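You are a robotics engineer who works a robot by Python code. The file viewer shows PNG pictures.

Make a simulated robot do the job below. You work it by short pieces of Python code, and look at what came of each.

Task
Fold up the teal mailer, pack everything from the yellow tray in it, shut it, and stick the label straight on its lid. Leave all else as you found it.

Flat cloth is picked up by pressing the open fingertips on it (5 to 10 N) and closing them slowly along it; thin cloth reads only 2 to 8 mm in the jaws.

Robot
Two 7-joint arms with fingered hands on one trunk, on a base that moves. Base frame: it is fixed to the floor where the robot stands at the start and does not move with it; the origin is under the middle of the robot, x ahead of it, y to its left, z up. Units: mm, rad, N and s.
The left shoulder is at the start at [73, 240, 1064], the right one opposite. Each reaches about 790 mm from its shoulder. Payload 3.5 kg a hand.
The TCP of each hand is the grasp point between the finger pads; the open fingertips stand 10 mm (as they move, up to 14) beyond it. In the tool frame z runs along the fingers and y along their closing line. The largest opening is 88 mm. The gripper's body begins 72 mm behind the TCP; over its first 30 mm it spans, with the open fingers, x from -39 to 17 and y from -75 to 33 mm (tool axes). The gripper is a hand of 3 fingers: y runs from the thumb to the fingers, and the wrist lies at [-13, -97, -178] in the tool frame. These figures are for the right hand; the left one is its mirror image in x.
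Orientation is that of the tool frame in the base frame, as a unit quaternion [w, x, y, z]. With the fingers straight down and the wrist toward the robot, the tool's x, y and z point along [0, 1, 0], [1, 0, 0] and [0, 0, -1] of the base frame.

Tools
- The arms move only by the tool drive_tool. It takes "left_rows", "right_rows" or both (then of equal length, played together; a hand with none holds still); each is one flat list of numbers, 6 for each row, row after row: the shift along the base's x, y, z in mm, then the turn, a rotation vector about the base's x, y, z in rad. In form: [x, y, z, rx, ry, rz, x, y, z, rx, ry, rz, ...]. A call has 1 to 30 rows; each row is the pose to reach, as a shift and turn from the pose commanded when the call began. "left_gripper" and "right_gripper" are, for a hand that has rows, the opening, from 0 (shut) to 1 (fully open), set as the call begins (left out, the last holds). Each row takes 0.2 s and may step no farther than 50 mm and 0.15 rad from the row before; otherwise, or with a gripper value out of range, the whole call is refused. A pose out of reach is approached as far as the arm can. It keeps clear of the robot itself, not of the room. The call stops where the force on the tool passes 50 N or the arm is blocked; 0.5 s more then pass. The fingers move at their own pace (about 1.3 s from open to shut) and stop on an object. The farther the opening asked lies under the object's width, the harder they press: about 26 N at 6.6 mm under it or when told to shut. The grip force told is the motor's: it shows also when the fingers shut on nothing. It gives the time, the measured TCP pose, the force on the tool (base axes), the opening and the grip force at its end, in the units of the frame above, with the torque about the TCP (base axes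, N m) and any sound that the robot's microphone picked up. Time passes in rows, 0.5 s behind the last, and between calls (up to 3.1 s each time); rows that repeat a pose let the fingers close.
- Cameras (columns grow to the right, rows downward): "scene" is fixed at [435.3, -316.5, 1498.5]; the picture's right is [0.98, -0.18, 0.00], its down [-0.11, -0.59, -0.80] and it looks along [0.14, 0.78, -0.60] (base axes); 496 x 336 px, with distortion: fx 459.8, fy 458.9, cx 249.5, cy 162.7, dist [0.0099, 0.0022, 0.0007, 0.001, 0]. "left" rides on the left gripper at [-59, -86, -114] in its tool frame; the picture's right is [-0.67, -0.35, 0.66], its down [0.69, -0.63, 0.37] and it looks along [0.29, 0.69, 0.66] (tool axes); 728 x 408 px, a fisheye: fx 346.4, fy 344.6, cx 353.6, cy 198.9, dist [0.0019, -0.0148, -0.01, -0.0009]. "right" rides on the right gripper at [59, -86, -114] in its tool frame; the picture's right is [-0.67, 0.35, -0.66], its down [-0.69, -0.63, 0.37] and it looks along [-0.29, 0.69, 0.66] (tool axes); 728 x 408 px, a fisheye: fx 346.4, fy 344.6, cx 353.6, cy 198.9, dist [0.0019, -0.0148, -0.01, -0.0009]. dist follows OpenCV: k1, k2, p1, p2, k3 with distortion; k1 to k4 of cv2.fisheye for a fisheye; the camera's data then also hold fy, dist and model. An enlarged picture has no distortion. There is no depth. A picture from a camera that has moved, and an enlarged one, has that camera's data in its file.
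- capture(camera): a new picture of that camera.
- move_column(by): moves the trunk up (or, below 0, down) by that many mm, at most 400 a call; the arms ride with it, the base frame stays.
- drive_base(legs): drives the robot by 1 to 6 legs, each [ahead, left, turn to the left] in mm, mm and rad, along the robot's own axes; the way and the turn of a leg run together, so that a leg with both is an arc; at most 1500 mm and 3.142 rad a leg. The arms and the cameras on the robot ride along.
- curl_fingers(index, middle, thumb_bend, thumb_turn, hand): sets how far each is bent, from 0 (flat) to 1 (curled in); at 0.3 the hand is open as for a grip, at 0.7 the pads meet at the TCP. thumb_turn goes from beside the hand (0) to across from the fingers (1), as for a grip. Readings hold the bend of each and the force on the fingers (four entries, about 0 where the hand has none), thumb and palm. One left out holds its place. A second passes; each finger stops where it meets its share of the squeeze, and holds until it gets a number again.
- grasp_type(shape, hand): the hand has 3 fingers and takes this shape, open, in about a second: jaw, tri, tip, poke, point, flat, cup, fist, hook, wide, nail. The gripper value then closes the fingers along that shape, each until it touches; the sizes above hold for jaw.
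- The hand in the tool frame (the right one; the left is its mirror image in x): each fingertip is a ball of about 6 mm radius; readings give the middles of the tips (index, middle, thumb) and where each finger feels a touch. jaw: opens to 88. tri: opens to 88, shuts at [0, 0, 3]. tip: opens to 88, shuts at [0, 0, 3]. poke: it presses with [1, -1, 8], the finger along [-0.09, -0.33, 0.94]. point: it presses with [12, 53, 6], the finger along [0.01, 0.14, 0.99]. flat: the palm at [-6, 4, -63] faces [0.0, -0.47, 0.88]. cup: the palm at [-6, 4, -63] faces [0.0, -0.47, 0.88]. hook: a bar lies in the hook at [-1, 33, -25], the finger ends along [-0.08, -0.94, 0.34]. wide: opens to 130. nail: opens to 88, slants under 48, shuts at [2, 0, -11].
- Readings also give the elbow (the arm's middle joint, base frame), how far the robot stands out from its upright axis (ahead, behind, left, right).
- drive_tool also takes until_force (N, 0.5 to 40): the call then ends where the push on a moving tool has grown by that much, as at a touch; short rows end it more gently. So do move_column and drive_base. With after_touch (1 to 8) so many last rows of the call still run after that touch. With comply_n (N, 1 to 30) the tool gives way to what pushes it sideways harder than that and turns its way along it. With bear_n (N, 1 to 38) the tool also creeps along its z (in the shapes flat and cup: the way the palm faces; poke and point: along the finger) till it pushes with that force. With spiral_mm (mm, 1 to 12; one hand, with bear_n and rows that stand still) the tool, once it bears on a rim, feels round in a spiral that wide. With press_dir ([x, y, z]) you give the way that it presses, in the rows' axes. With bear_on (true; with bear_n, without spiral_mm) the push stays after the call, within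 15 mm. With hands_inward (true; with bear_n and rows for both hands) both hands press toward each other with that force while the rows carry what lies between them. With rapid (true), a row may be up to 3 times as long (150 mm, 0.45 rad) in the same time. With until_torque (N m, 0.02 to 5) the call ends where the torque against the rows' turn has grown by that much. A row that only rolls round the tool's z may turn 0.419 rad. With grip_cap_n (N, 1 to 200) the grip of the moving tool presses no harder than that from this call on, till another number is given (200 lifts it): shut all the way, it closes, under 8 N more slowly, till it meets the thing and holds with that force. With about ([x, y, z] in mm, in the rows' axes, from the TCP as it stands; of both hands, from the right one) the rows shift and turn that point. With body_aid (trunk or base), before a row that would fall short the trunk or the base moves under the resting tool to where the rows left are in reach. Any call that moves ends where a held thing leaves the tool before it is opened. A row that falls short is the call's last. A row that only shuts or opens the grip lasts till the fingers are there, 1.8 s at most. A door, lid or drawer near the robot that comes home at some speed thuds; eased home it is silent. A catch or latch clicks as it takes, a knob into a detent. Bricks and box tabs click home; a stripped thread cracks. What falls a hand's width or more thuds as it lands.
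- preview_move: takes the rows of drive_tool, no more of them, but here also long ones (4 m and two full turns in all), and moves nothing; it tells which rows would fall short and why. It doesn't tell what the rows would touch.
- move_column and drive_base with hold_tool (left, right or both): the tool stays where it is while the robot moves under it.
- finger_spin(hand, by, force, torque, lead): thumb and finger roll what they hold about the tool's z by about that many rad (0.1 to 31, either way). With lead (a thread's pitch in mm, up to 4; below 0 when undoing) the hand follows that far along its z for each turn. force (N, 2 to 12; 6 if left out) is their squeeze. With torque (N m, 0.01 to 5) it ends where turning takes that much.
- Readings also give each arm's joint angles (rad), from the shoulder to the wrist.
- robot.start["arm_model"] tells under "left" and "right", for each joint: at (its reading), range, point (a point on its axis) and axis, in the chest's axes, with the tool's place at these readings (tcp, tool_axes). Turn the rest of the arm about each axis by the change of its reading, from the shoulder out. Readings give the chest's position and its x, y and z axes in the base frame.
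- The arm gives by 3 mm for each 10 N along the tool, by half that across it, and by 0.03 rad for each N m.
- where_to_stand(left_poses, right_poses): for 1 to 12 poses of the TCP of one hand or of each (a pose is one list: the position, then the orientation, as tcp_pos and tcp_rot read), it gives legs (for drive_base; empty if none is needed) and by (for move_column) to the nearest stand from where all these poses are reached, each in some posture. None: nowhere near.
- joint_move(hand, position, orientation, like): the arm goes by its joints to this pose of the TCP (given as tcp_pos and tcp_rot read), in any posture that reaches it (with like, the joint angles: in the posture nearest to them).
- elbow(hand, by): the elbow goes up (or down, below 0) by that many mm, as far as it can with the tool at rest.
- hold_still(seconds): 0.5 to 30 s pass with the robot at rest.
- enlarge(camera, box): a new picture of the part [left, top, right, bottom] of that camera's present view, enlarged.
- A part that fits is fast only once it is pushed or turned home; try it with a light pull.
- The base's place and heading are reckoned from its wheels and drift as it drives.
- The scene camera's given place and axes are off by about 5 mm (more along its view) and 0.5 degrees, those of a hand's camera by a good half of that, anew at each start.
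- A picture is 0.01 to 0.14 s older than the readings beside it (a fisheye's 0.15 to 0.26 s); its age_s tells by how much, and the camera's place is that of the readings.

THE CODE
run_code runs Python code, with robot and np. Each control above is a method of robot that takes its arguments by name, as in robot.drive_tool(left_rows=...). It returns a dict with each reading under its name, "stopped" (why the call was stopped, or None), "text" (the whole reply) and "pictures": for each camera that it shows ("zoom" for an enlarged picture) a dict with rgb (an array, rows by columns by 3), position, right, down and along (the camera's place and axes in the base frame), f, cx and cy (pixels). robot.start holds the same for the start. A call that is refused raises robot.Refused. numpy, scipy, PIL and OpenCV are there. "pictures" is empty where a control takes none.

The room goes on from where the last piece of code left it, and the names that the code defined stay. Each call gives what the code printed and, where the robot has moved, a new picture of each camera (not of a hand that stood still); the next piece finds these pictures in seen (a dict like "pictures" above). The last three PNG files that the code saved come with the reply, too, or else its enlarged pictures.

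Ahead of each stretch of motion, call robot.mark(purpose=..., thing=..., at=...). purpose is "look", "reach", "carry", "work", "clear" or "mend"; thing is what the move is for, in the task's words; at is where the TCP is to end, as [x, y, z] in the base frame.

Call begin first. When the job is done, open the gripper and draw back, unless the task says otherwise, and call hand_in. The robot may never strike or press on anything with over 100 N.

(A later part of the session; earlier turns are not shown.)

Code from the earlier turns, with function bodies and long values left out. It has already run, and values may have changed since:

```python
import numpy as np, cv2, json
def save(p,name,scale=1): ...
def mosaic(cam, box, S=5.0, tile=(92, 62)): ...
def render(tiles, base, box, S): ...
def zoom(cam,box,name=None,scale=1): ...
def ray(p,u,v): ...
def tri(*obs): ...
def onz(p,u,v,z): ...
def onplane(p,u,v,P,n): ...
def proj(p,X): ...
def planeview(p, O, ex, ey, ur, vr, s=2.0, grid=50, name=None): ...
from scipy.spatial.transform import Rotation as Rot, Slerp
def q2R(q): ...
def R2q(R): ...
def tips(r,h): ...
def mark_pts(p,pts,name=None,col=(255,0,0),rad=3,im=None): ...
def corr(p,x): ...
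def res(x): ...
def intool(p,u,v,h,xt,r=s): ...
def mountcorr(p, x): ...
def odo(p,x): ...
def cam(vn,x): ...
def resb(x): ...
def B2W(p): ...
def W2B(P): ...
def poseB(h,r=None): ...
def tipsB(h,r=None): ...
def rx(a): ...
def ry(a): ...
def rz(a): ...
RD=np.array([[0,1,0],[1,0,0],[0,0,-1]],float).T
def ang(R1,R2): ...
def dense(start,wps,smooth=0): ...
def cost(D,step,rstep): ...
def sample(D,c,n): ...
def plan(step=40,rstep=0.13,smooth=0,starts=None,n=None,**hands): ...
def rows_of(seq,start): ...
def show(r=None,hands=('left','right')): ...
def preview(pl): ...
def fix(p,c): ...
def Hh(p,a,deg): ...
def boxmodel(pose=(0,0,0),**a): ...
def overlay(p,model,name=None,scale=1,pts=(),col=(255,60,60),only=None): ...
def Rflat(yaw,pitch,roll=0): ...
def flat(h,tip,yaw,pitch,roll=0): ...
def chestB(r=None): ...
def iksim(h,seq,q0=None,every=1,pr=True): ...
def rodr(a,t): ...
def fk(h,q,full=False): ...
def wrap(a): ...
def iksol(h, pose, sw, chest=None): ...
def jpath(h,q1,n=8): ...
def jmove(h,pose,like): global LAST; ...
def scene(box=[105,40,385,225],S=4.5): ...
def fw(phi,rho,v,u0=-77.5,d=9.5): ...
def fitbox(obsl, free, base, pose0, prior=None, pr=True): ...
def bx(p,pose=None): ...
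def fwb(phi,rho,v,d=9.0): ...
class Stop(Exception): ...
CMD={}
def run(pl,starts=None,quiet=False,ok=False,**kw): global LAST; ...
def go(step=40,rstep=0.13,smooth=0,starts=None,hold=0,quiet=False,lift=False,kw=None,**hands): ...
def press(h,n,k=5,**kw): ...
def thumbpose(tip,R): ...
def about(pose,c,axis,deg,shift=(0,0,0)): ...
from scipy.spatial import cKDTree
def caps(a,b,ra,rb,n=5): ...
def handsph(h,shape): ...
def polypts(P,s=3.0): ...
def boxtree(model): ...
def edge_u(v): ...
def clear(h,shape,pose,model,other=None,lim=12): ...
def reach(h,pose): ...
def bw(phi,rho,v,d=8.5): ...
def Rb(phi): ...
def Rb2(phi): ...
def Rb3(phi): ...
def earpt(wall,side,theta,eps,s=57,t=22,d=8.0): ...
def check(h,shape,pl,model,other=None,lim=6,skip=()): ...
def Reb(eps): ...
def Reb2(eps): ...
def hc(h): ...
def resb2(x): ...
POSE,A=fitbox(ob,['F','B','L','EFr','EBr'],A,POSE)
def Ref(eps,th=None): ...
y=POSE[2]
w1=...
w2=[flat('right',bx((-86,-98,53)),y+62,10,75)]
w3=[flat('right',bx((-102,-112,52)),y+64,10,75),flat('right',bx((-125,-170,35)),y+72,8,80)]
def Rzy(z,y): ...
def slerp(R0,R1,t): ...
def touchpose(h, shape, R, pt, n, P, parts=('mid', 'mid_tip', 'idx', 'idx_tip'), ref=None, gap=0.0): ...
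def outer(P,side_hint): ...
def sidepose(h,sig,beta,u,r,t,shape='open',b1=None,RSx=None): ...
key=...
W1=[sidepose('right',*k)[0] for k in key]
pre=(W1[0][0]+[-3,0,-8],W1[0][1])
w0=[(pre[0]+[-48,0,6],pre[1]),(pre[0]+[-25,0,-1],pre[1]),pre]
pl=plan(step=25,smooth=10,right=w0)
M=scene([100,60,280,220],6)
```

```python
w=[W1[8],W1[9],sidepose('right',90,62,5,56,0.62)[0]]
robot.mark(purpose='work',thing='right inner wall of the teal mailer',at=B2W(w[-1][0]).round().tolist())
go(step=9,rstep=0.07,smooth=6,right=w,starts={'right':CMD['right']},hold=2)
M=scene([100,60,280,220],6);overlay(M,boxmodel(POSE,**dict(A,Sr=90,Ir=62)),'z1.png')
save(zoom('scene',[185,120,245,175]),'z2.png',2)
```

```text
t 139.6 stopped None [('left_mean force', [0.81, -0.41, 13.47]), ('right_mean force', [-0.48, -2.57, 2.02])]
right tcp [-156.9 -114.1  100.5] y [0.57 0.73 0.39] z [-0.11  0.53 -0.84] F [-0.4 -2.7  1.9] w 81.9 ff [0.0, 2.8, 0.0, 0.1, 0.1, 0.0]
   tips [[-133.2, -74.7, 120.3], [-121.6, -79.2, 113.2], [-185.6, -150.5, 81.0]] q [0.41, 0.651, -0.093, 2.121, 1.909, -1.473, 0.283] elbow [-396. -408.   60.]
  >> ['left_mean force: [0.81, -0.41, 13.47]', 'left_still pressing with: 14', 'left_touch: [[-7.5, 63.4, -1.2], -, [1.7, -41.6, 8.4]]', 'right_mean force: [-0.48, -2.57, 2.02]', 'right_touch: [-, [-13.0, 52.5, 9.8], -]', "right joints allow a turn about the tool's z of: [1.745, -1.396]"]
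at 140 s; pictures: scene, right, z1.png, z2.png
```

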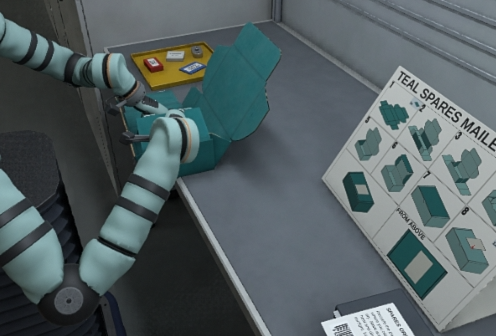

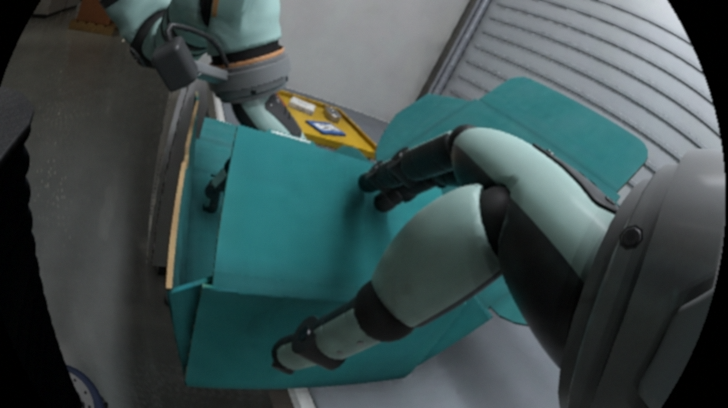

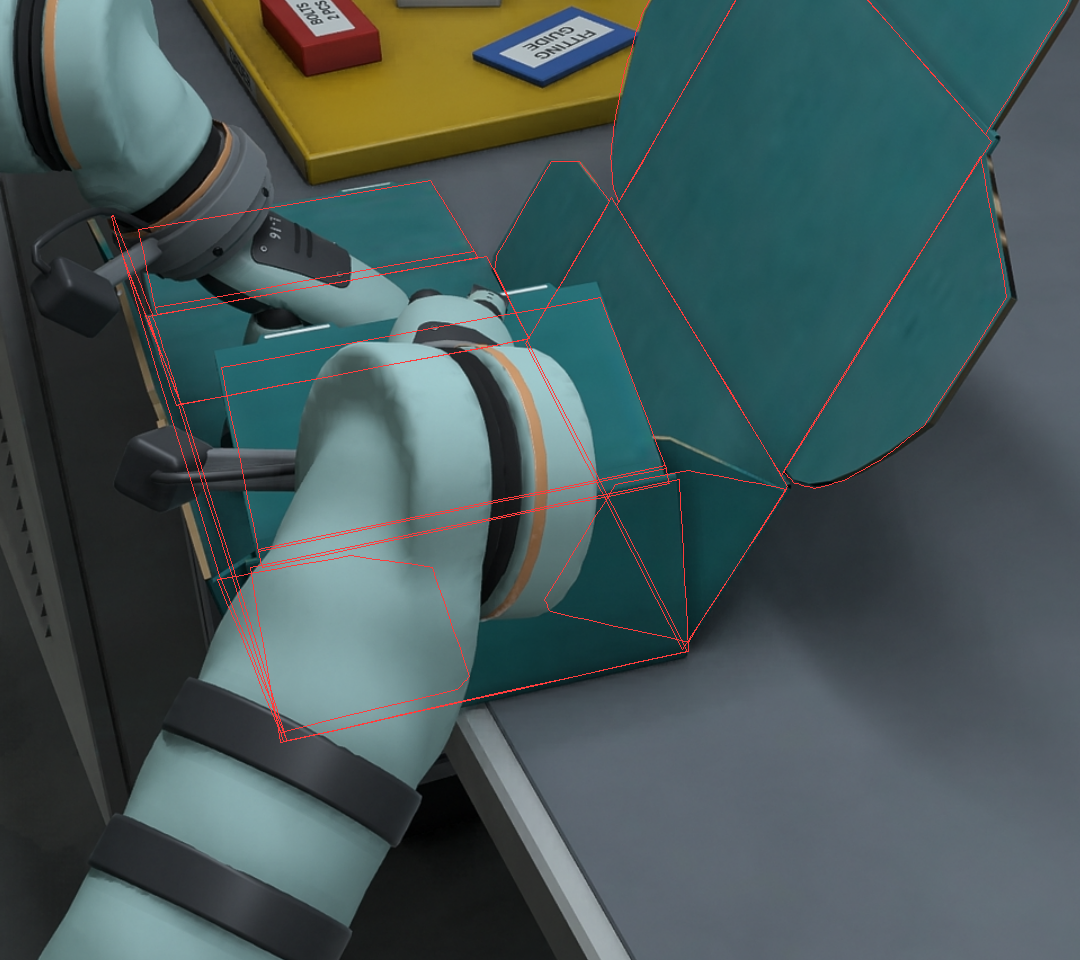

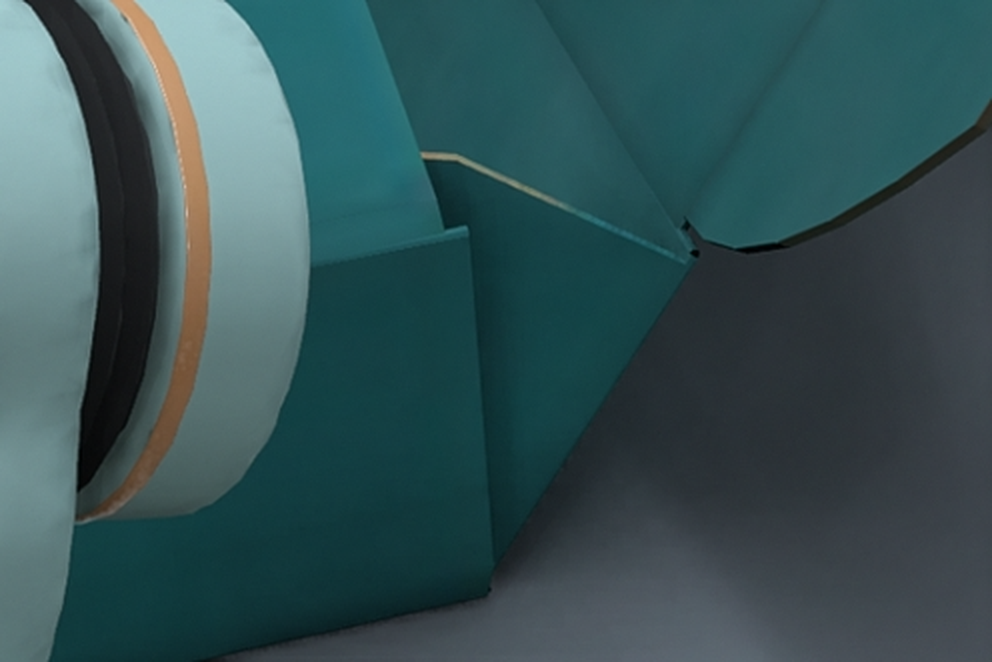

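```python
back=[sidepose('right',*k)[0] for k in [(90,40,5,56,0.54),(85,18,5,56,0.42),(70,14,5,56,0.28),(52,12,5,55,0.13),(36,10,5,54,0.03),(22,8,5,54,0)]]
for k,po in zip([(90,40),(85,18),(70,14),(52,12),(36,10),(22,8)],back): print(k,po[0].round(0),[c for c in clear('right','open',po,boxmodel(POSE,**dict(A,Sr=k[0],Ir=k[1])),None,10) if '-Ir' not in c])
robot.mark(purpose='work',thing='right side wall of the teal mailer',at=B2W(back[-1][0]).round().tolist())
go(step=22,smooth=8,right=back,starts={'right':CMD['right']})
M=scene([100,10,300,220],5);overlay(M,boxmodel(POSE,**dict(A,Sr=25,Ir=12)),'z1.png')
def lidpinch(th,rho=256,v=84):
    a=np.radians(th);Z=rz(POSE[2]);w=Z@np.array([np.cos(a),0,np.sin(a)]);no=Z@np.array([np.sin(a),0,-np.cos(a)])
    return (bx((77,v,-1.5))+rho*w,Rzy(Z@np.array([0,-1,0.])-0.18*w,no))
LP=lidpinch(56.3);p,R=poseB('left')
wl=[(p+[0,3,25],R),((-150,110,130),slerp(R,LP[1],0.35)),((-40,215,205),slerp(R,LP[1],0.8)),(LP[0]-LP[1][:,2]*75+[-10,0,6],LP[1]),(LP[0]-LP[1][:,2]*40,LP[1]),LP]
pl=plan(step=40,smooth=20,left=wl);check('left',0.6,pl['left'],boxmodel(POSE,**dict(A,Sr=25,Ir=12)),lim=12);preview(pl)
preview(plan(left=wl+[lidpinch(t) for t in (66,76,88)]));iksim('left',pl['left']+[lidpinch(t) for t in (62,68,74,80,88)],every=4)
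```

```text
(90, 40) [-164. -127.  115.] []
(85, 18) [-172. -152.  123.] []
(70, 14) [-180. -184.  120.] []
(52, 12) [-185. -215.  105.] []
(36, 10) [-187. -238.   80.] []
(22, 8) [-188. -253.   49.] []
t 142.5 stopped None []
right tcp [-190.7 -252.9   46.9] y [ 0.99 -0.16 -0.  ] z [ 0.16  0.99 -0.  ] F [ 0.6  1.  -0.5] w 81.9 ff [0.1, 0.0, 0.0, 0.0, 0.1, 0.0]
   tips [[-141.2, -259.3, 52.1], [-140.3, -257.9, 38.0], [-240.2, -244.5, 47.2]] q [-0.218, 0.365, 0.298, 1.988, 2.203, -1.1, 0.49] elbow [-594. -352.   18.]
  >> ['left_still pressing with: 14', 'left_touch: [[-7.7, 63.3, -1.6], -, [2.4, -42.3, 8.4]]', "right joints allow a turn about the tool's z of: [2.269, -1.047]"]
16 rows: every row is in reach
left fingertips at the last pose, as now bent (base frame): [[665.0, 738.0, 1040.0], [668.0, 744.0, 1018.0], [577.0, 719.0, 1086.0]]
21 rows: every row is in reach
left fingertips at the last pose, as now bent (base frame): [[540.0, 716.0, 1117.0], [554.0, 724.0, 1100.0], [441.0, 695.0, 1109.0]]
0 q [ 0.89  0.5  -0.8   2.16  1.35 -2.31  1.93] err 0.0 0.0 elbow [-279.  328.  106.] wrist [-223.   73.  228.]
4 q [ 0.8   0.82 -0.36  2.25  1.76 -2.    1.94] err 0.0 0.0 elbow [-310.  422.  147.] wrist [-198.  209.  304.]
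8 q [ 0.74  0.88 -0.07  1.83  2.03 -1.78  1.71] err 0.0 0.0 elbow [-328.  444.  153.] wrist [-113.  342.  315.]
12 q [ 1.03  0.66 -0.11  1.25  2.   -1.65  1.63] err 0.0 0.0 elbow [-255.  372.  176.] wrist [  0. 337. 303.]
16 q [ 1.06  0.48 -0.16  1.29  1.76 -1.42  1.62] err 0.0 0.0 elbow [-241.  320.  158.] wrist [  6. 247. 287.]
20 q [ 0.71  0.49 -0.05  1.94  1.56 -1.23  1.51] err 0.0 0.0 elbow [-314.  352.   83.] wrist [-125.  255.  277.]
at 146 s; pictures: scene, right, z1.png
```

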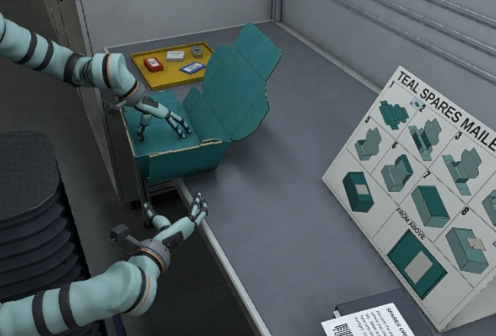

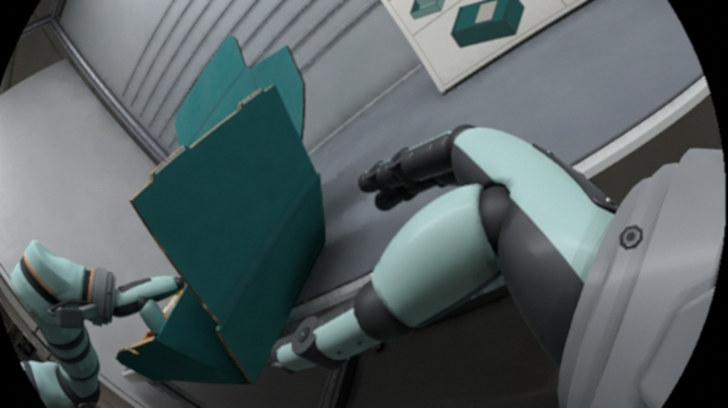

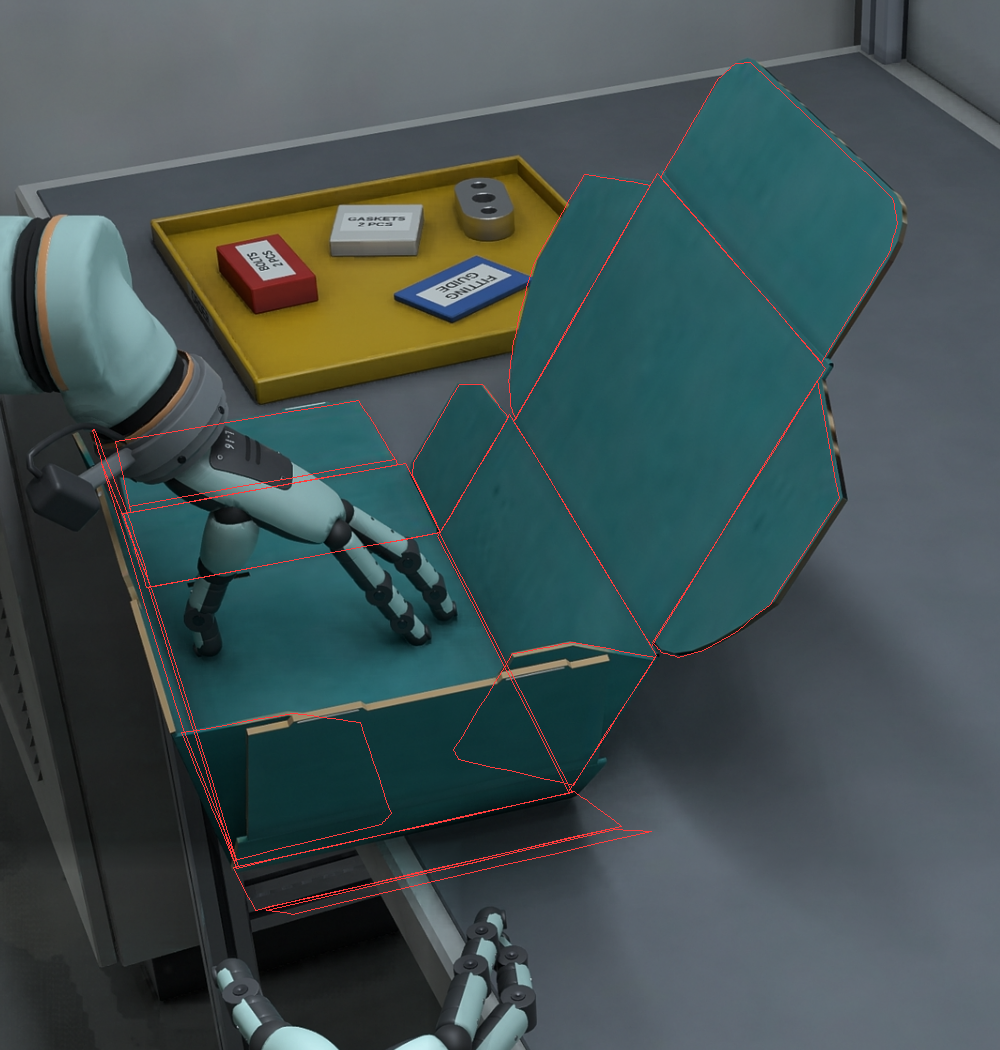

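```python
POSE,A=fitbox([(M,'Ir',3,247,732),(M,'Ir',2,609,657),(M,'Sr',3,236,840),(M,'Sr',2,606,761),(M,'F',3,173,732),(M,'L',0,655,648),(M,'L',1,514,417),(M,'L',2,660,175),(M,'L',3,830,364),(M,'base',2,438,533),(M,'EBr',3,513,655),(M,'EBr',4,570,643),(M,'Il',2,357,401),(M,'Dr',6,845,498)],['F','B','L','Sr','Ir','EBr','Dr'],dict(A,Sr=50,Ir=30),POSE)
def liftoff(h,dz=22,dxy=(0,0)):
    p,R=poseB(h);r=run(plan(step=11,**{h:[(p+[dxy[0],dxy[1],dz],R)]}),ok=True,quiet=True)
    if r['stopped'] and 'held thing left' not in r['stopped']: raise Stop(r['stopped'])
LP=lidpinch(A['B']+0.5);p,R=poseB('left')
wl=[(p+[0,8,35],R),((-150,110,130),slerp(R,LP[1],0.35)),((-40,215,205),slerp(R,LP[1],0.8)),(LP[0]-LP[1][:,2]*80+[-10,0,6],LP[1]),(LP[0]-LP[1][:,2]*45,LP[1])]
robot.mark(purpose='reach',thing='lid of the teal mailer',at=B2W(LP[0]).round().tolist())
liftoff('left',14)
go(step=40,smooth=24,left=wl,kw=dict(left_gripper=0.5))
Lc=hc('left');overlay(Lc,boxmodel(POSE,**A),'z1.png',2,only=['T','L','Dl'],pts=[LP[0]])
```

```text
pose [-129.6   -5.9   -3.3] {'F': 77.5, 'B': 55.9, 'L': -0.1, 'EFr': 80.0, 'Dr': 3.3, 'Dl': 1.1, 'EBr': 79.6, 'EBl': -1.0, 'Sr': 45.9, 'Ir': 21.7} res [ 2. -0. -3.  1.  3.  0.  0. -2. -0. -0. -5. -2. -1.  4. -0. -1. -2.  5.  0. -1. -0. -1.  3. -1.  1. -1. -1.  2.]
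t 146.6 stopped stopped in row 2 (left hand): the held thing left the tool; the commanded pose is now the measured one []
left tcp [-147.5   34.7   10.3] y [ 0.98 -0.19 -0.09] z [-0.08  0.05 -1.  ] F [-0.7  0.7 -0.7] w 84.3 ff [0.0, 0.0, 0.1, 0.1, 0.0, 0.0]
   tips [[-88.9, 15.0, 6.8], [-69.2, 28.5, 10.6], [-183.5, 45.5, 12.1]] q [0.857, 0.45, -0.876, 2.101, 1.213, -2.269, 1.868] elbow [-284.  319.   93.]
  >> ["left joints allow a turn about the tool's z of: [2.967, -0.349]", 'stopped in row 2 (left hand): the held thing left the tool; the commanded pose is now the measured one']
t 150.2 stopped None []
left tcp [ 99.  107.9 215.9] y [ 0.83 -0.04 -0.55] z [-0.15 -0.98 -0.15] F [ 0.2 -0.3  0.3] w 43.1 ff [0.0, 0.1, 0.1, 0.1, 0.0, 0.0]
   tips [[124.7, 102.8, 203.8], [116.8, 105.5, 192.7], [76.4, 107.5, 231.2]] q [1.138, 0.41, 0.058, 1.072, 1.758, -1.672, 1.614] elbow [-227.  301.  171.]
  >> ["left joints allow a turn about the tool's z of: [1.396, -0.698]"]
at 150 s; pictures: scene, left, z1.png
```

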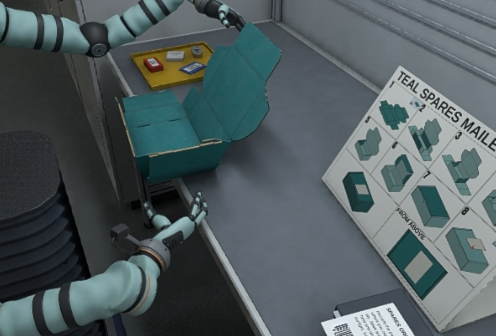

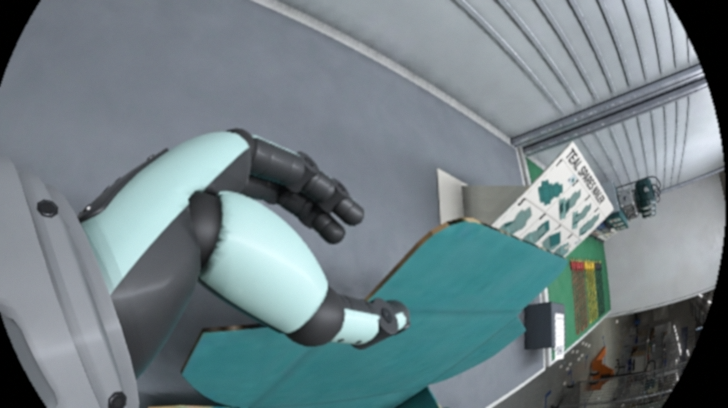

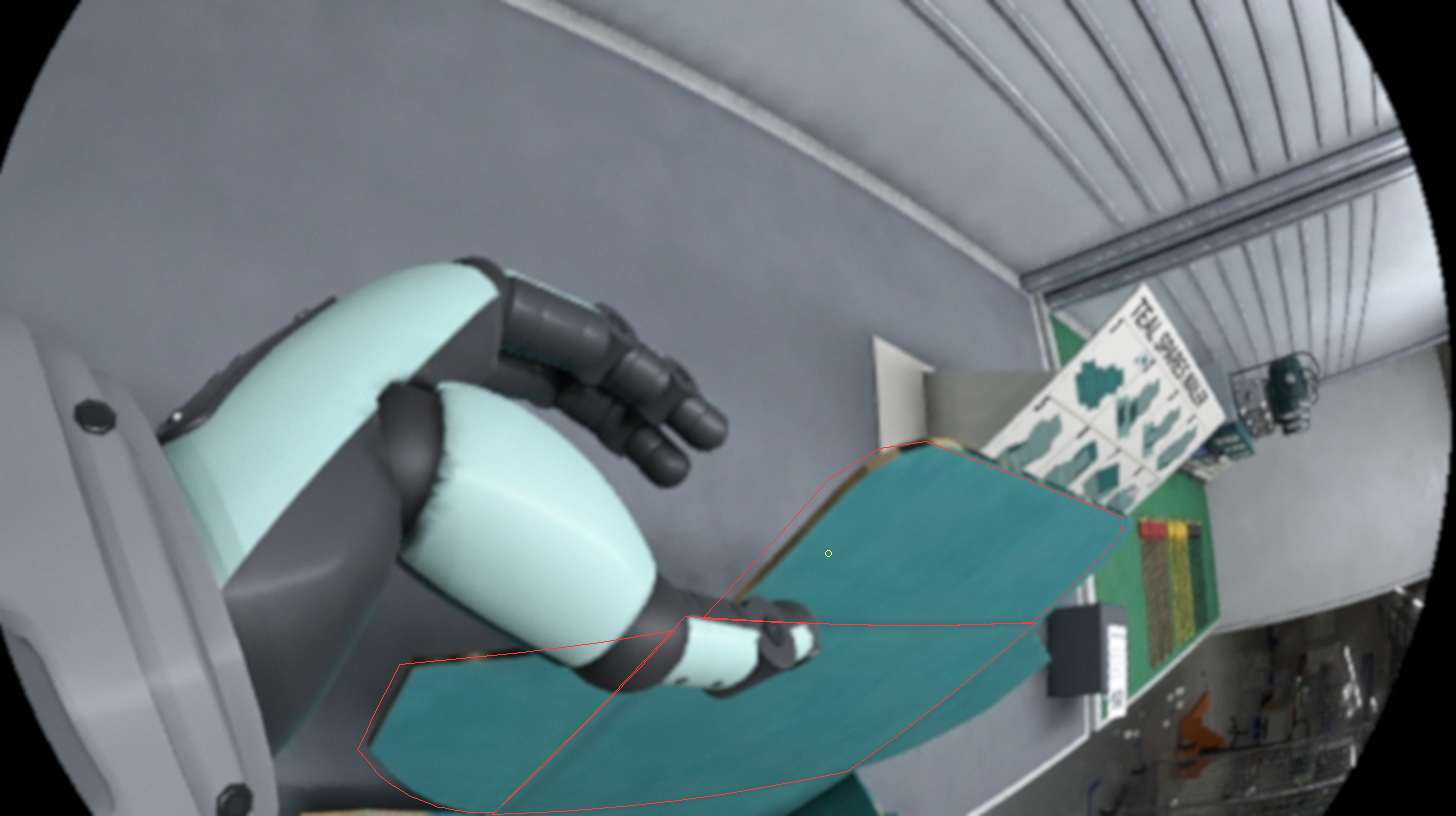

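```python
POSE[1]=-8.5
LP=lidpinch(56.2,v=83)
go(step=18,left=[LP],quiet=True)
run({'left':[CMD['left']]*5},starts={'left':CMD['left']},left_gripper=0.0,grip_cap_n=18)
robot.mark(purpose='work',thing='back wall of the teal mailer',at=B2W(lidpinch(88.5)[0]).round().tolist())
arc=[lidpinch(t,rho=255.5,v=83) for t in (58,61,65,69,73,77,81,84.5,87,88.5)]
run({'left':arc},starts={'left':CMD['left']})
M=scene([100,10,300,220],5);overlay(M,boxmodel(POSE,**dict(A,B=88.5)),'z1.png')
```

```text
t 156.4 stopped None [('left_mean force', [0.12, -0.16, 0.1]), ('right_mean force', [0.02, -0.01, -0.01])]
left tcp [ 96.7  62.6 210.1] y [ 0.83 -0.05 -0.55] z [-0.16 -0.98 -0.15] F [ 0.1 -1.4 -0.3] w 0.0 ff [11.3, 6.9, 0.1, 0.1, 18.1, 0.1]
   tips [[100.6, 58.0, 212.7], [94.5, 61.1, 202.1], [90.8, 60.7, 214.6]] q [1.14, 0.344, 0.007, 1.105, 1.682, -1.6, 1.639] elbow [-226.  282.  166.]
  >> ['left_mean force: [0.12, -0.16, 0.1]', 'left_touch: [[-5.7, -0.9, 3.0], [7.1, -0.8, 2.2], [0.6, -3.9, 2.4]]', 'right_mean force: [0.02, -0.01, -0.01]', "left joints allow a turn about the tool's z of: [1.396, -0.698]"]
t 158.9 stopped None []
left tcp [-38.9  73.  256.9] y [ 1.   -0.05 -0.02] z [-0.05 -0.98 -0.18] F [1.1 1.  0.5] w 0.0 ff [10.8, 7.0, 0.0, 0.0, 17.5, 0.0]
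   tips [[-37.0, 68.5, 261.3], [-36.6, 71.9, 248.6], [-46.3, 71.1, 257.6]] q [0.719, 0.283, 0.089, 1.965, 1.525, -1.466, 1.518] elbow [-311.  297.   61.]
  >> ['left_touch: [[-3.7, -1.2, 3.4], [7.6, -1.2, 3.3], [0.2, -4.5, 1.4]]', "left joints allow a turn about the tool's z of: [2.094, -1.745]"]
at 160 s; pictures: scene, left, z1.png
```

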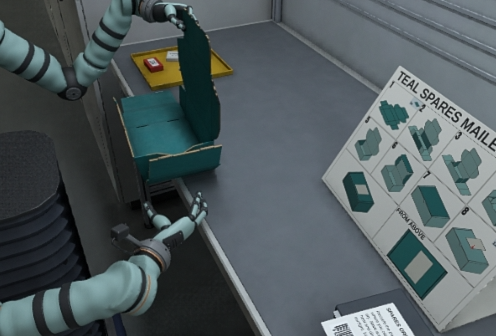

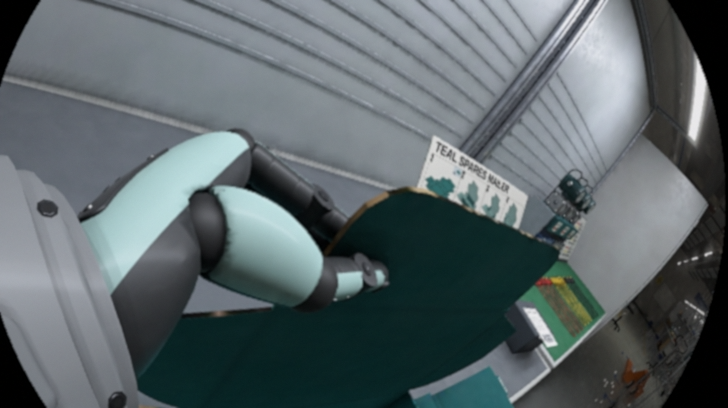

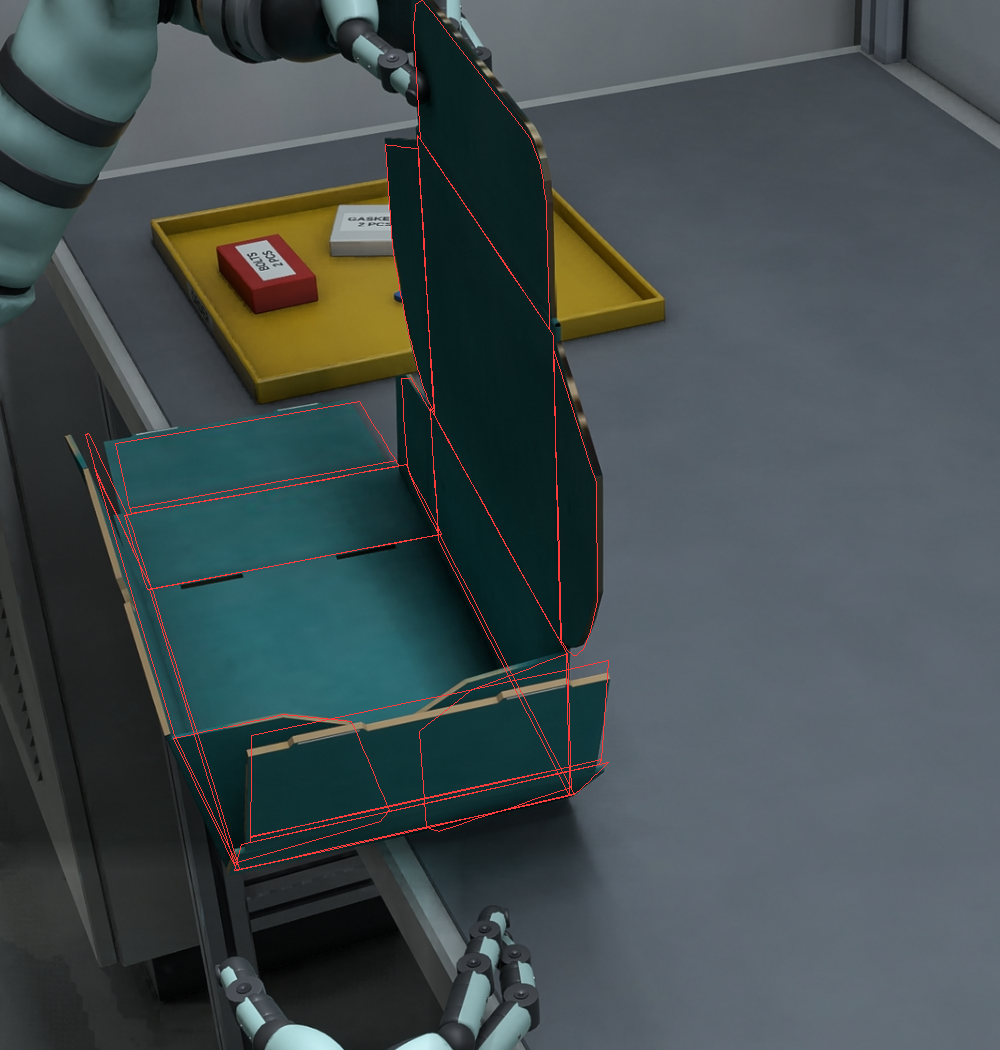

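```python
p,R=poseB('left');run({'left':[(p,R)]*5},bear_n=4,bear_on=True,press_dir=[0,0,-1])
M=scene([100,10,300,220],5)
A.update(B=89,F=77,EBr=90,EFr=90,Sr=43)
overlay(M,boxmodel(POSE,**A),'z1.png')
key=[(42,21,5,55,0.16),(55,21,5,56,0.24),(72,21,5,56,0.34),(88,22,5,56,0.46),(90,45,5,56,0.57),(90,70,5,56,0.7),(90,92,5,55,0.85),(90,112,5,54,0.97),(90,130,5,52,1.0),(90,148,5,50,1.0),(90,160,5,48,1.0)]
for k in key:
    po,m=sidepose('right',*k);t_=po[0]+np.array([[-2,50,2.5],[0,-50,1]])@po[1].T
    print(k,po[0].round(0),((t_-np.r_[POSE[:2],0])@rz(POSE[2])).round(0).tolist(),reach('right',po),[c for c in clear('right','open',po,m,(0.0,poseB('left')),15) if 'tip-Ir' not in c])
```

```text
t 163.0 stopped None [('left_mean force', [0.43, 0.06, 3.24]), ('right_mean force', [0.28, 0.14, -0.23])]
left tcp [-39.4  71.3 255.1] y [ 1.   -0.05 -0.02] z [-0.05 -0.98 -0.18] F [0.6 0.5 5.1] w 0.0 ff [10.7, 7.9, 0.0, 0.0, 18.3, 0.0]
   tips [[-36.9, 66.5, 257.4], [-37.1, 70.1, 246.8], [-46.8, 69.4, 255.8]] q [0.717, 0.283, 0.089, 1.963, 1.527, -1.463, 1.51] elbow [-309.  300.   61.]
  >> ['left_mean force: [0.43, 0.06, 3.24]', 'left_still pressing with: 4', 'left_touch: [[-3.5, 0.0, 4.2], [7.8, -0.2, 2.8], [-0.5, -2.7, 1.8]]', 'right_mean force: [0.28, 0.14, -0.23]', "left joints allow a turn about the tool's z of: [2.094, -1.745]"]
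(42, 21, 5, 55, 0.16) [-186. -231.   93.] [[5.0, -217.0, 100.0], [-92.0, -229.0, 82.0]] 352 ['mid-Ir 15', 'idx-Ir 7']
(55, 21, 5, 56, 0.24) [-183. -210.  109.] [[5.0, -191.0, 121.0], [-88.0, -215.0, 95.0]] 343 ['mid-Ir 13', 'idx-Ir 8']
(72, 21, 5, 56, 0.34) [-177. -177.  121.] [[5.0, -151.0, 136.0], [-81.0, -190.0, 103.0]] 336 ['mid-Ir 11', 'idx-Ir 9']
(88, 22, 5, 56, 0.46) [-169. -145.  122.] [[5.0, -110.0, 139.0], [-68.0, -166.0, 101.0]] 337 ['mid-Ir 8', 'idx-Ir 9']
(90, 45, 5, 56, 0.57) [-162. -127.  112.] [[5.0, -84.0, 129.0], [-55.0, -155.0, 91.0]] 345 ['mid-Ir 9', 'idx-Ir 11']
(90, 70, 5, 56, 0.7) [-152. -117.   96.] [[5.0, -67.0, 110.0], [-37.0, -152.0, 79.0]] 354 ['mid-Ir 10', 'idx-Ir 12']
(90, 92, 5, 55, 0.85) [-142. -116.   81.] [[5.0, -60.0, 88.0], [-16.0, -156.0, 70.0]] 359 ['mid-Ir 10', 'idx-Ir 9']
(90, 112, 5, 54, 0.97) [-135. -120.   68.] [[5.0, -61.0, 68.0], [-1.0, -161.0, 65.0]] 358 ['mid-Ir 11', 'idx-Ir 7']
(90, 130, 5, 52, 1.0) [-134. -127.   55.] [[5.0, -69.0, 53.0], [3.0, -169.0, 54.0]] 358 ['mid-Ir 11', 'idx-Ir 5']
(90, 148, 5, 50, 1.0) [-135. -139.   43.] [[5.0, -80.0, 41.0], [3.0, -180.0, 42.0]] 359 ['mid-Ir 9', 'idx-Ir 3']
(90, 160, 5, 48, 1.0) [-135. -146.   39.] [[5.0, -87.0, 37.0], [3.0, -187.0, 38.0]] 359 ['mid-Ir 10', 'idx-Rr 1']
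at 164 s; pictures: scene, z1.png
```

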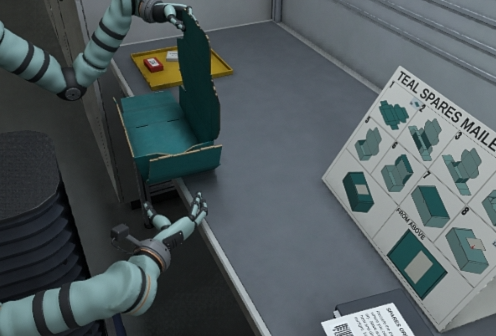

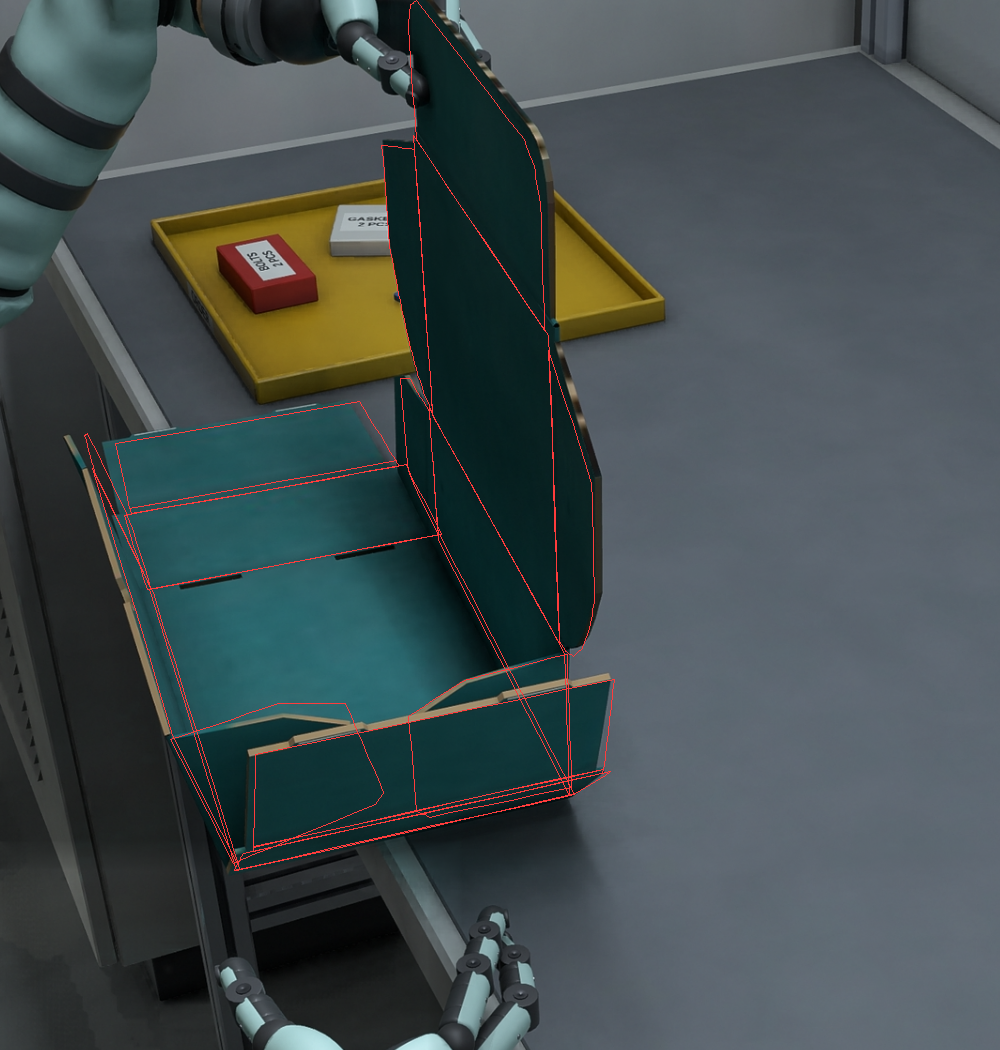

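```python
POSE=np.array([-130.6,-8.0,-2.9]);A.update(B=88.3,F=76.5)
def inbox(P): return (np.asarray(P,float)-np.r_[POSE[:2],0])@rz(POSE[2])
def rollpath(h,G=0.62,u=6,sig0=42,b0=21):
    out=[];th=np.array([0,-7-43*G,2.5])
    for k in [(sig0,b0,55,0.16),(55,21,56,0.24),(72,21,56,0.35),(88,22,55,0.48),(90,42,53,0.62),(90,62,None,0.8),(90,80,None,0.94),(90,98,None,1),(90,114,None,1),(90,128,None,1)]:
        r_=k[2]
        if r_ is None:
            r_=48
            for it in range(4):
                po,m=sidepose(h,k[0],k[1],u,r_,k[3],G);tv=abs(inbox(po[0]+po[1]@th)[1]);r_+=(tv-135)/max(0.6,np.sin(np.radians(k[1])))
        po,m=sidepose(h,k[0],k[1],u,r_,k[3],G);out.append(po)
        o='left' if h=='right' else 'right'
        print(k[:2],round(r_),inbox(po[0]).round(0),inbox(po[0]+po[1]@th).round(0),reach(h,po),[c for c in clear(h,G,po,m,(0.0,poseB(o)),9) if 'tip-I' not in c])
    return out
W2=rollpath('right')
preview(plan(right=[(W2[0][0]+[0,-14,-12],W2[0][1])]+W2))
```

```text
(42, 21) 55 [ -26. -223.   96.] [ -59. -225.   88.] 363 ['idx-Ir 6']
(55, 21) 56 [ -25. -201.  114.] [ -57. -206.  104.] 354 ['idx-Ir 7']
(72, 21) 56 [ -22. -166.  127.] [ -51. -177.  114.] 347 ['idx-Ir 7']
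(88, 22) 55 [ -18. -131.  128.] [ -42. -149.  112.] 349 ['mid-Ir 7', 'idx-Ir 8']
(90, 42) 53 [ -12. -114.  118.] [ -30. -139.  104.] 356 ['mid-Ir 7']
(90, 62) 53 [  -5. -104.  109.] [ -13. -135.   98.] 361 ['mid-Ir 7', 'idx-Ir 9']
(90, 80) 49 [   1. -102.   98.] [  -1. -135.   93.] 359 ['mid-Ir 9', 'idx-Ir 8']
(90, 98) 46 [   3. -101.   85.] [   4. -135.   83.] 357 ['idx-Ir 8']
(90, 114) 47 [   3. -101.   71.] [   4. -135.   69.] 359 ['idx-Ir 7', 'th_tip-Sr 9', 'th-Rr 8']
(90, 128) 52 [   3. -101.   57.] [   4. -135.   54.] 361 ['idx-Ir 7', 'th_tip-Sr 9', 'th-Rr 7']
19 rows: every row is in reach
right fingertips at the last pose, as now bent (base frame): [[417.0, 552.0, 916.0], [431.0, 555.0, 918.0], [439.0, 455.0, 918.0]]
at 166 s; pictures: scene
```

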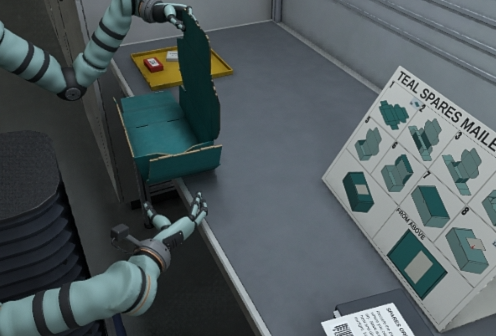

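```python
robot.mark(purpose='work',thing='right inner wall of the teal mailer',at=B2W(W2[6][0]).round().tolist())
go(step=14,rstep=0.09,smooth=8,right=[(W2[0][0]+[0,-14,-14],W2[0][1])]+W2[:7],kw=dict(right_gripper=0.62),hold=1);show(hands=['left'])
M=scene([100,60,280,220],6);overlay(M,boxmodel(POSE,**dict(A,Sr=90,Ir=80)),'z1.png')
overlay(hc('right'),None,'z2.png',2)
```

```text
t 172.0 stopped None []
right tcp [-133.1 -110.5   99.7] y [0.12 0.99 0.08] z [ 0.14  0.07 -0.99] F [0.2 0.7 3.1] w 53.3 ff [3.1, 0.0, 0.0, 0.0, 0.0, 0.1]
   tips [[-133.4, -75.1, 98.7], [-120.6, -79.2, 100.9], [-136.7, -143.9, 94.2]] q [0.73, 0.733, -0.328, 2.096, 1.874, -1.759, 0.08] elbow [-318. -402.  117.]
  >> ['left_still pressing with: 4', 'left_touch: [[-4.1, -0.8, 4.3], [8.1, -1.0, 3.6], [0.2, -3.1, 2.4]]', 'right_touch: [[8.2, 36.0, 9.0], -, -]', "right joints allow a turn about the tool's z of: [1.571, -4.189]"]
t 172.0 stopped None []
left tcp [-39.5  71.4 255.3] y [ 1.   -0.05 -0.02] z [-0.05 -0.98 -0.18] F [ 0.6 -1.4  4.6] w 0.0 ff [10.1, 7.5, 0.0, 0.0, 17.4, 0.0]
   tips [[-36.9, 66.6, 257.6], [-37.2, 70.2, 247.0], [-46.9, 69.6, 256.0]] q [0.714, 0.281, 0.087, 1.965, 1.527, -1.463, 1.51] elbow [-313.  303.   65.]
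  >> ['left_still pressing with: 4', 'left_touch: [[-4.1, -0.8, 4.3], [8.1, -1.0, 3.6], [0.2, -3.1, 2.4]]', 'right_touch: [[8.2, 36.0, 9.0], -, -]', "right joints allow a turn about the tool's z of: [1.571, -4.189]"]
at 172 s; pictures: scene, right, z1.png, z2.png
```

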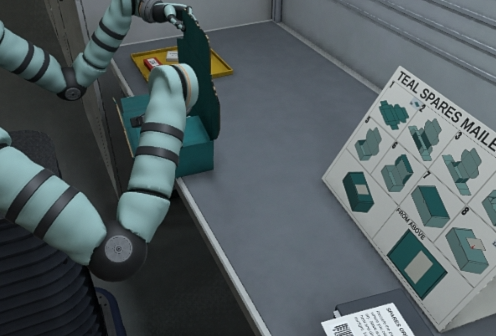

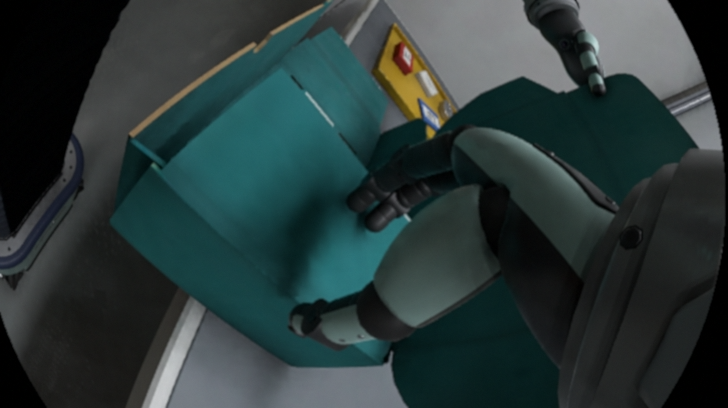

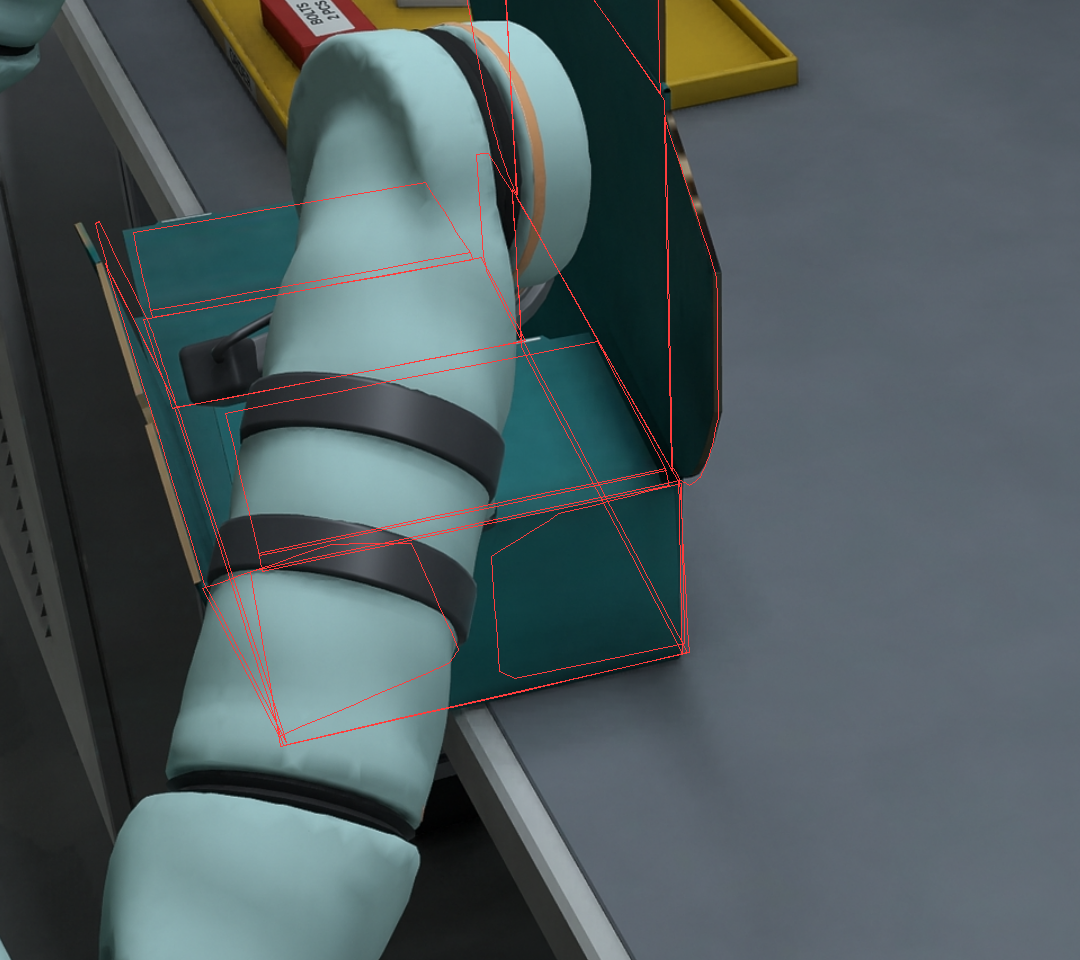

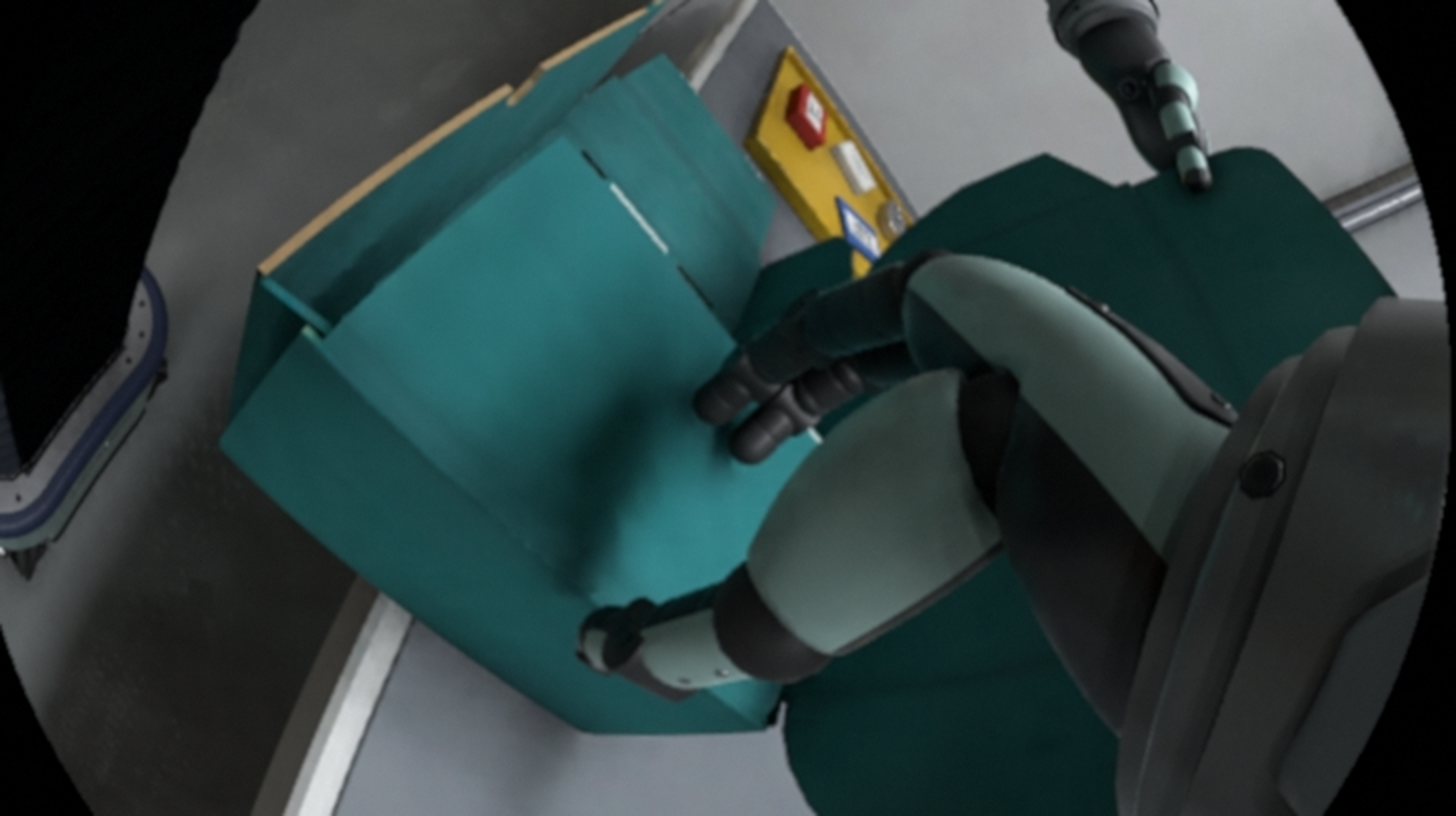

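```python
Rc=hc('right')
P5,a5=fitbox([(Rc,'F',3,132,137),(Rc,'Sr',3,153,165),(Rc,'Ir',3,280,69),(Rc,'base',0,112,220),(Rc,'Sr',2,383,364),(Rc,'base',1,291,365),(M,'F',3,198,581),(M,'base',1,683,654),(M,'Il',3,124,231),(Rc,'Il',3,332,28)],['F','Sr','Ir'],dict(A,Sr=90,Ir=80),POSE,prior=0.5)
robot.mark(purpose='work',thing='right inner wall of the teal mailer',at=B2W(W2[9][0]).round().tolist())
go(step=6,right=W2[7:],starts={'right':CMD['right']},kw=dict(until_force=6));show(hands=['left'])
overlay(hc('right'),None,'z2.png',2)
```

```text
pose [-134.    -8.5   -2.9] {'F': 77.6, 'B': 88.3, 'L': -0.1, 'EFr': 90.0, 'Dr': 3.3, 'Dl': 1.1, 'EBr': 90.0, 'EBl': -1.0, 'Sr': 87.8, 'Ir': 78.3} res [ 2. -1.  0.  1.  1.  1.  2. -0. -1. -1.  2. -3.  1.  5. -3.  2.  2.  4.  1. -2.]
t 174.4 stopped stopped in row 7 (right hand): the force on the tool changed by as much as was asked; the commanded pose now lies on the row's line, as far along as the tool got []
right tcp [-130.5 -108.8   64.7] y [0.05 1.   0.01] z [ 0.21 -0.   -0.98] F [0.4 2.  3. ] w 53.6 ff [2.9, 0.0, 0.0, 0.0, 0.1, 0.0]
   tips [[-134.0, -74.6, 60.9], [-120.3, -76.7, 64.1], [-131.5, -142.8, 61.9]] q [0.686, 0.686, -0.375, 2.094, 1.763, -1.782, -0.038] elbow [-328. -395.  102.]
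  >> ['left_still pressing with: 4', 'left_touch: [[-3.6, 0.1, 4.8], [7.8, -1.1, 2.7], [-0.4, -2.9, 2.1]]', 'right_touch: [[7.9, 33.1, 7.3], -, -]', "right joints allow a turn about the tool's z of: [2.269, -4.189]", "stopped in row 7 (right hand): the force on the tool changed by as much as was asked; the commanded pose now lies on the row's line, as far along as the tool got"]
t 174.4 stopped stopped in row 7 (right hand): the force on the tool changed by as much as was asked; the commanded pose now lies on the row's line, as far along as the tool got []
left tcp [-39.2  71.4 255.3] y [ 1.   -0.05 -0.02] z [-0.05 -0.98 -0.18] F [ 1.2 -0.1  3.2] w 0.0 ff [10.2, 7.4, 0.1, 0.0, 17.1, 0.0]
   tips [[-36.6, 66.6, 257.6], [-36.9, 70.3, 247.0], [-46.5, 69.6, 256.0]] q [0.716, 0.283, 0.087, 1.967, 1.527, -1.463, 1.513] elbow [-313.  303.   65.]
  >> ['left_still pressing with: 4', 'left_touch: [[-3.6, 0.1, 4.8], [7.8, -1.1, 2.7], [-0.4, -2.9, 2.1]]', 'right_touch: [[7.9, 33.1, 7.3], -, -]', "right joints allow a turn about the tool's z of: [2.269, -4.189]", "stopped in row 7 (right hand): the force on the tool changed by as much as was asked; the commanded pose now lies on the row's line, as far along as the tool got"]
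at 174 s; pictures: scene, right, z2.png
```

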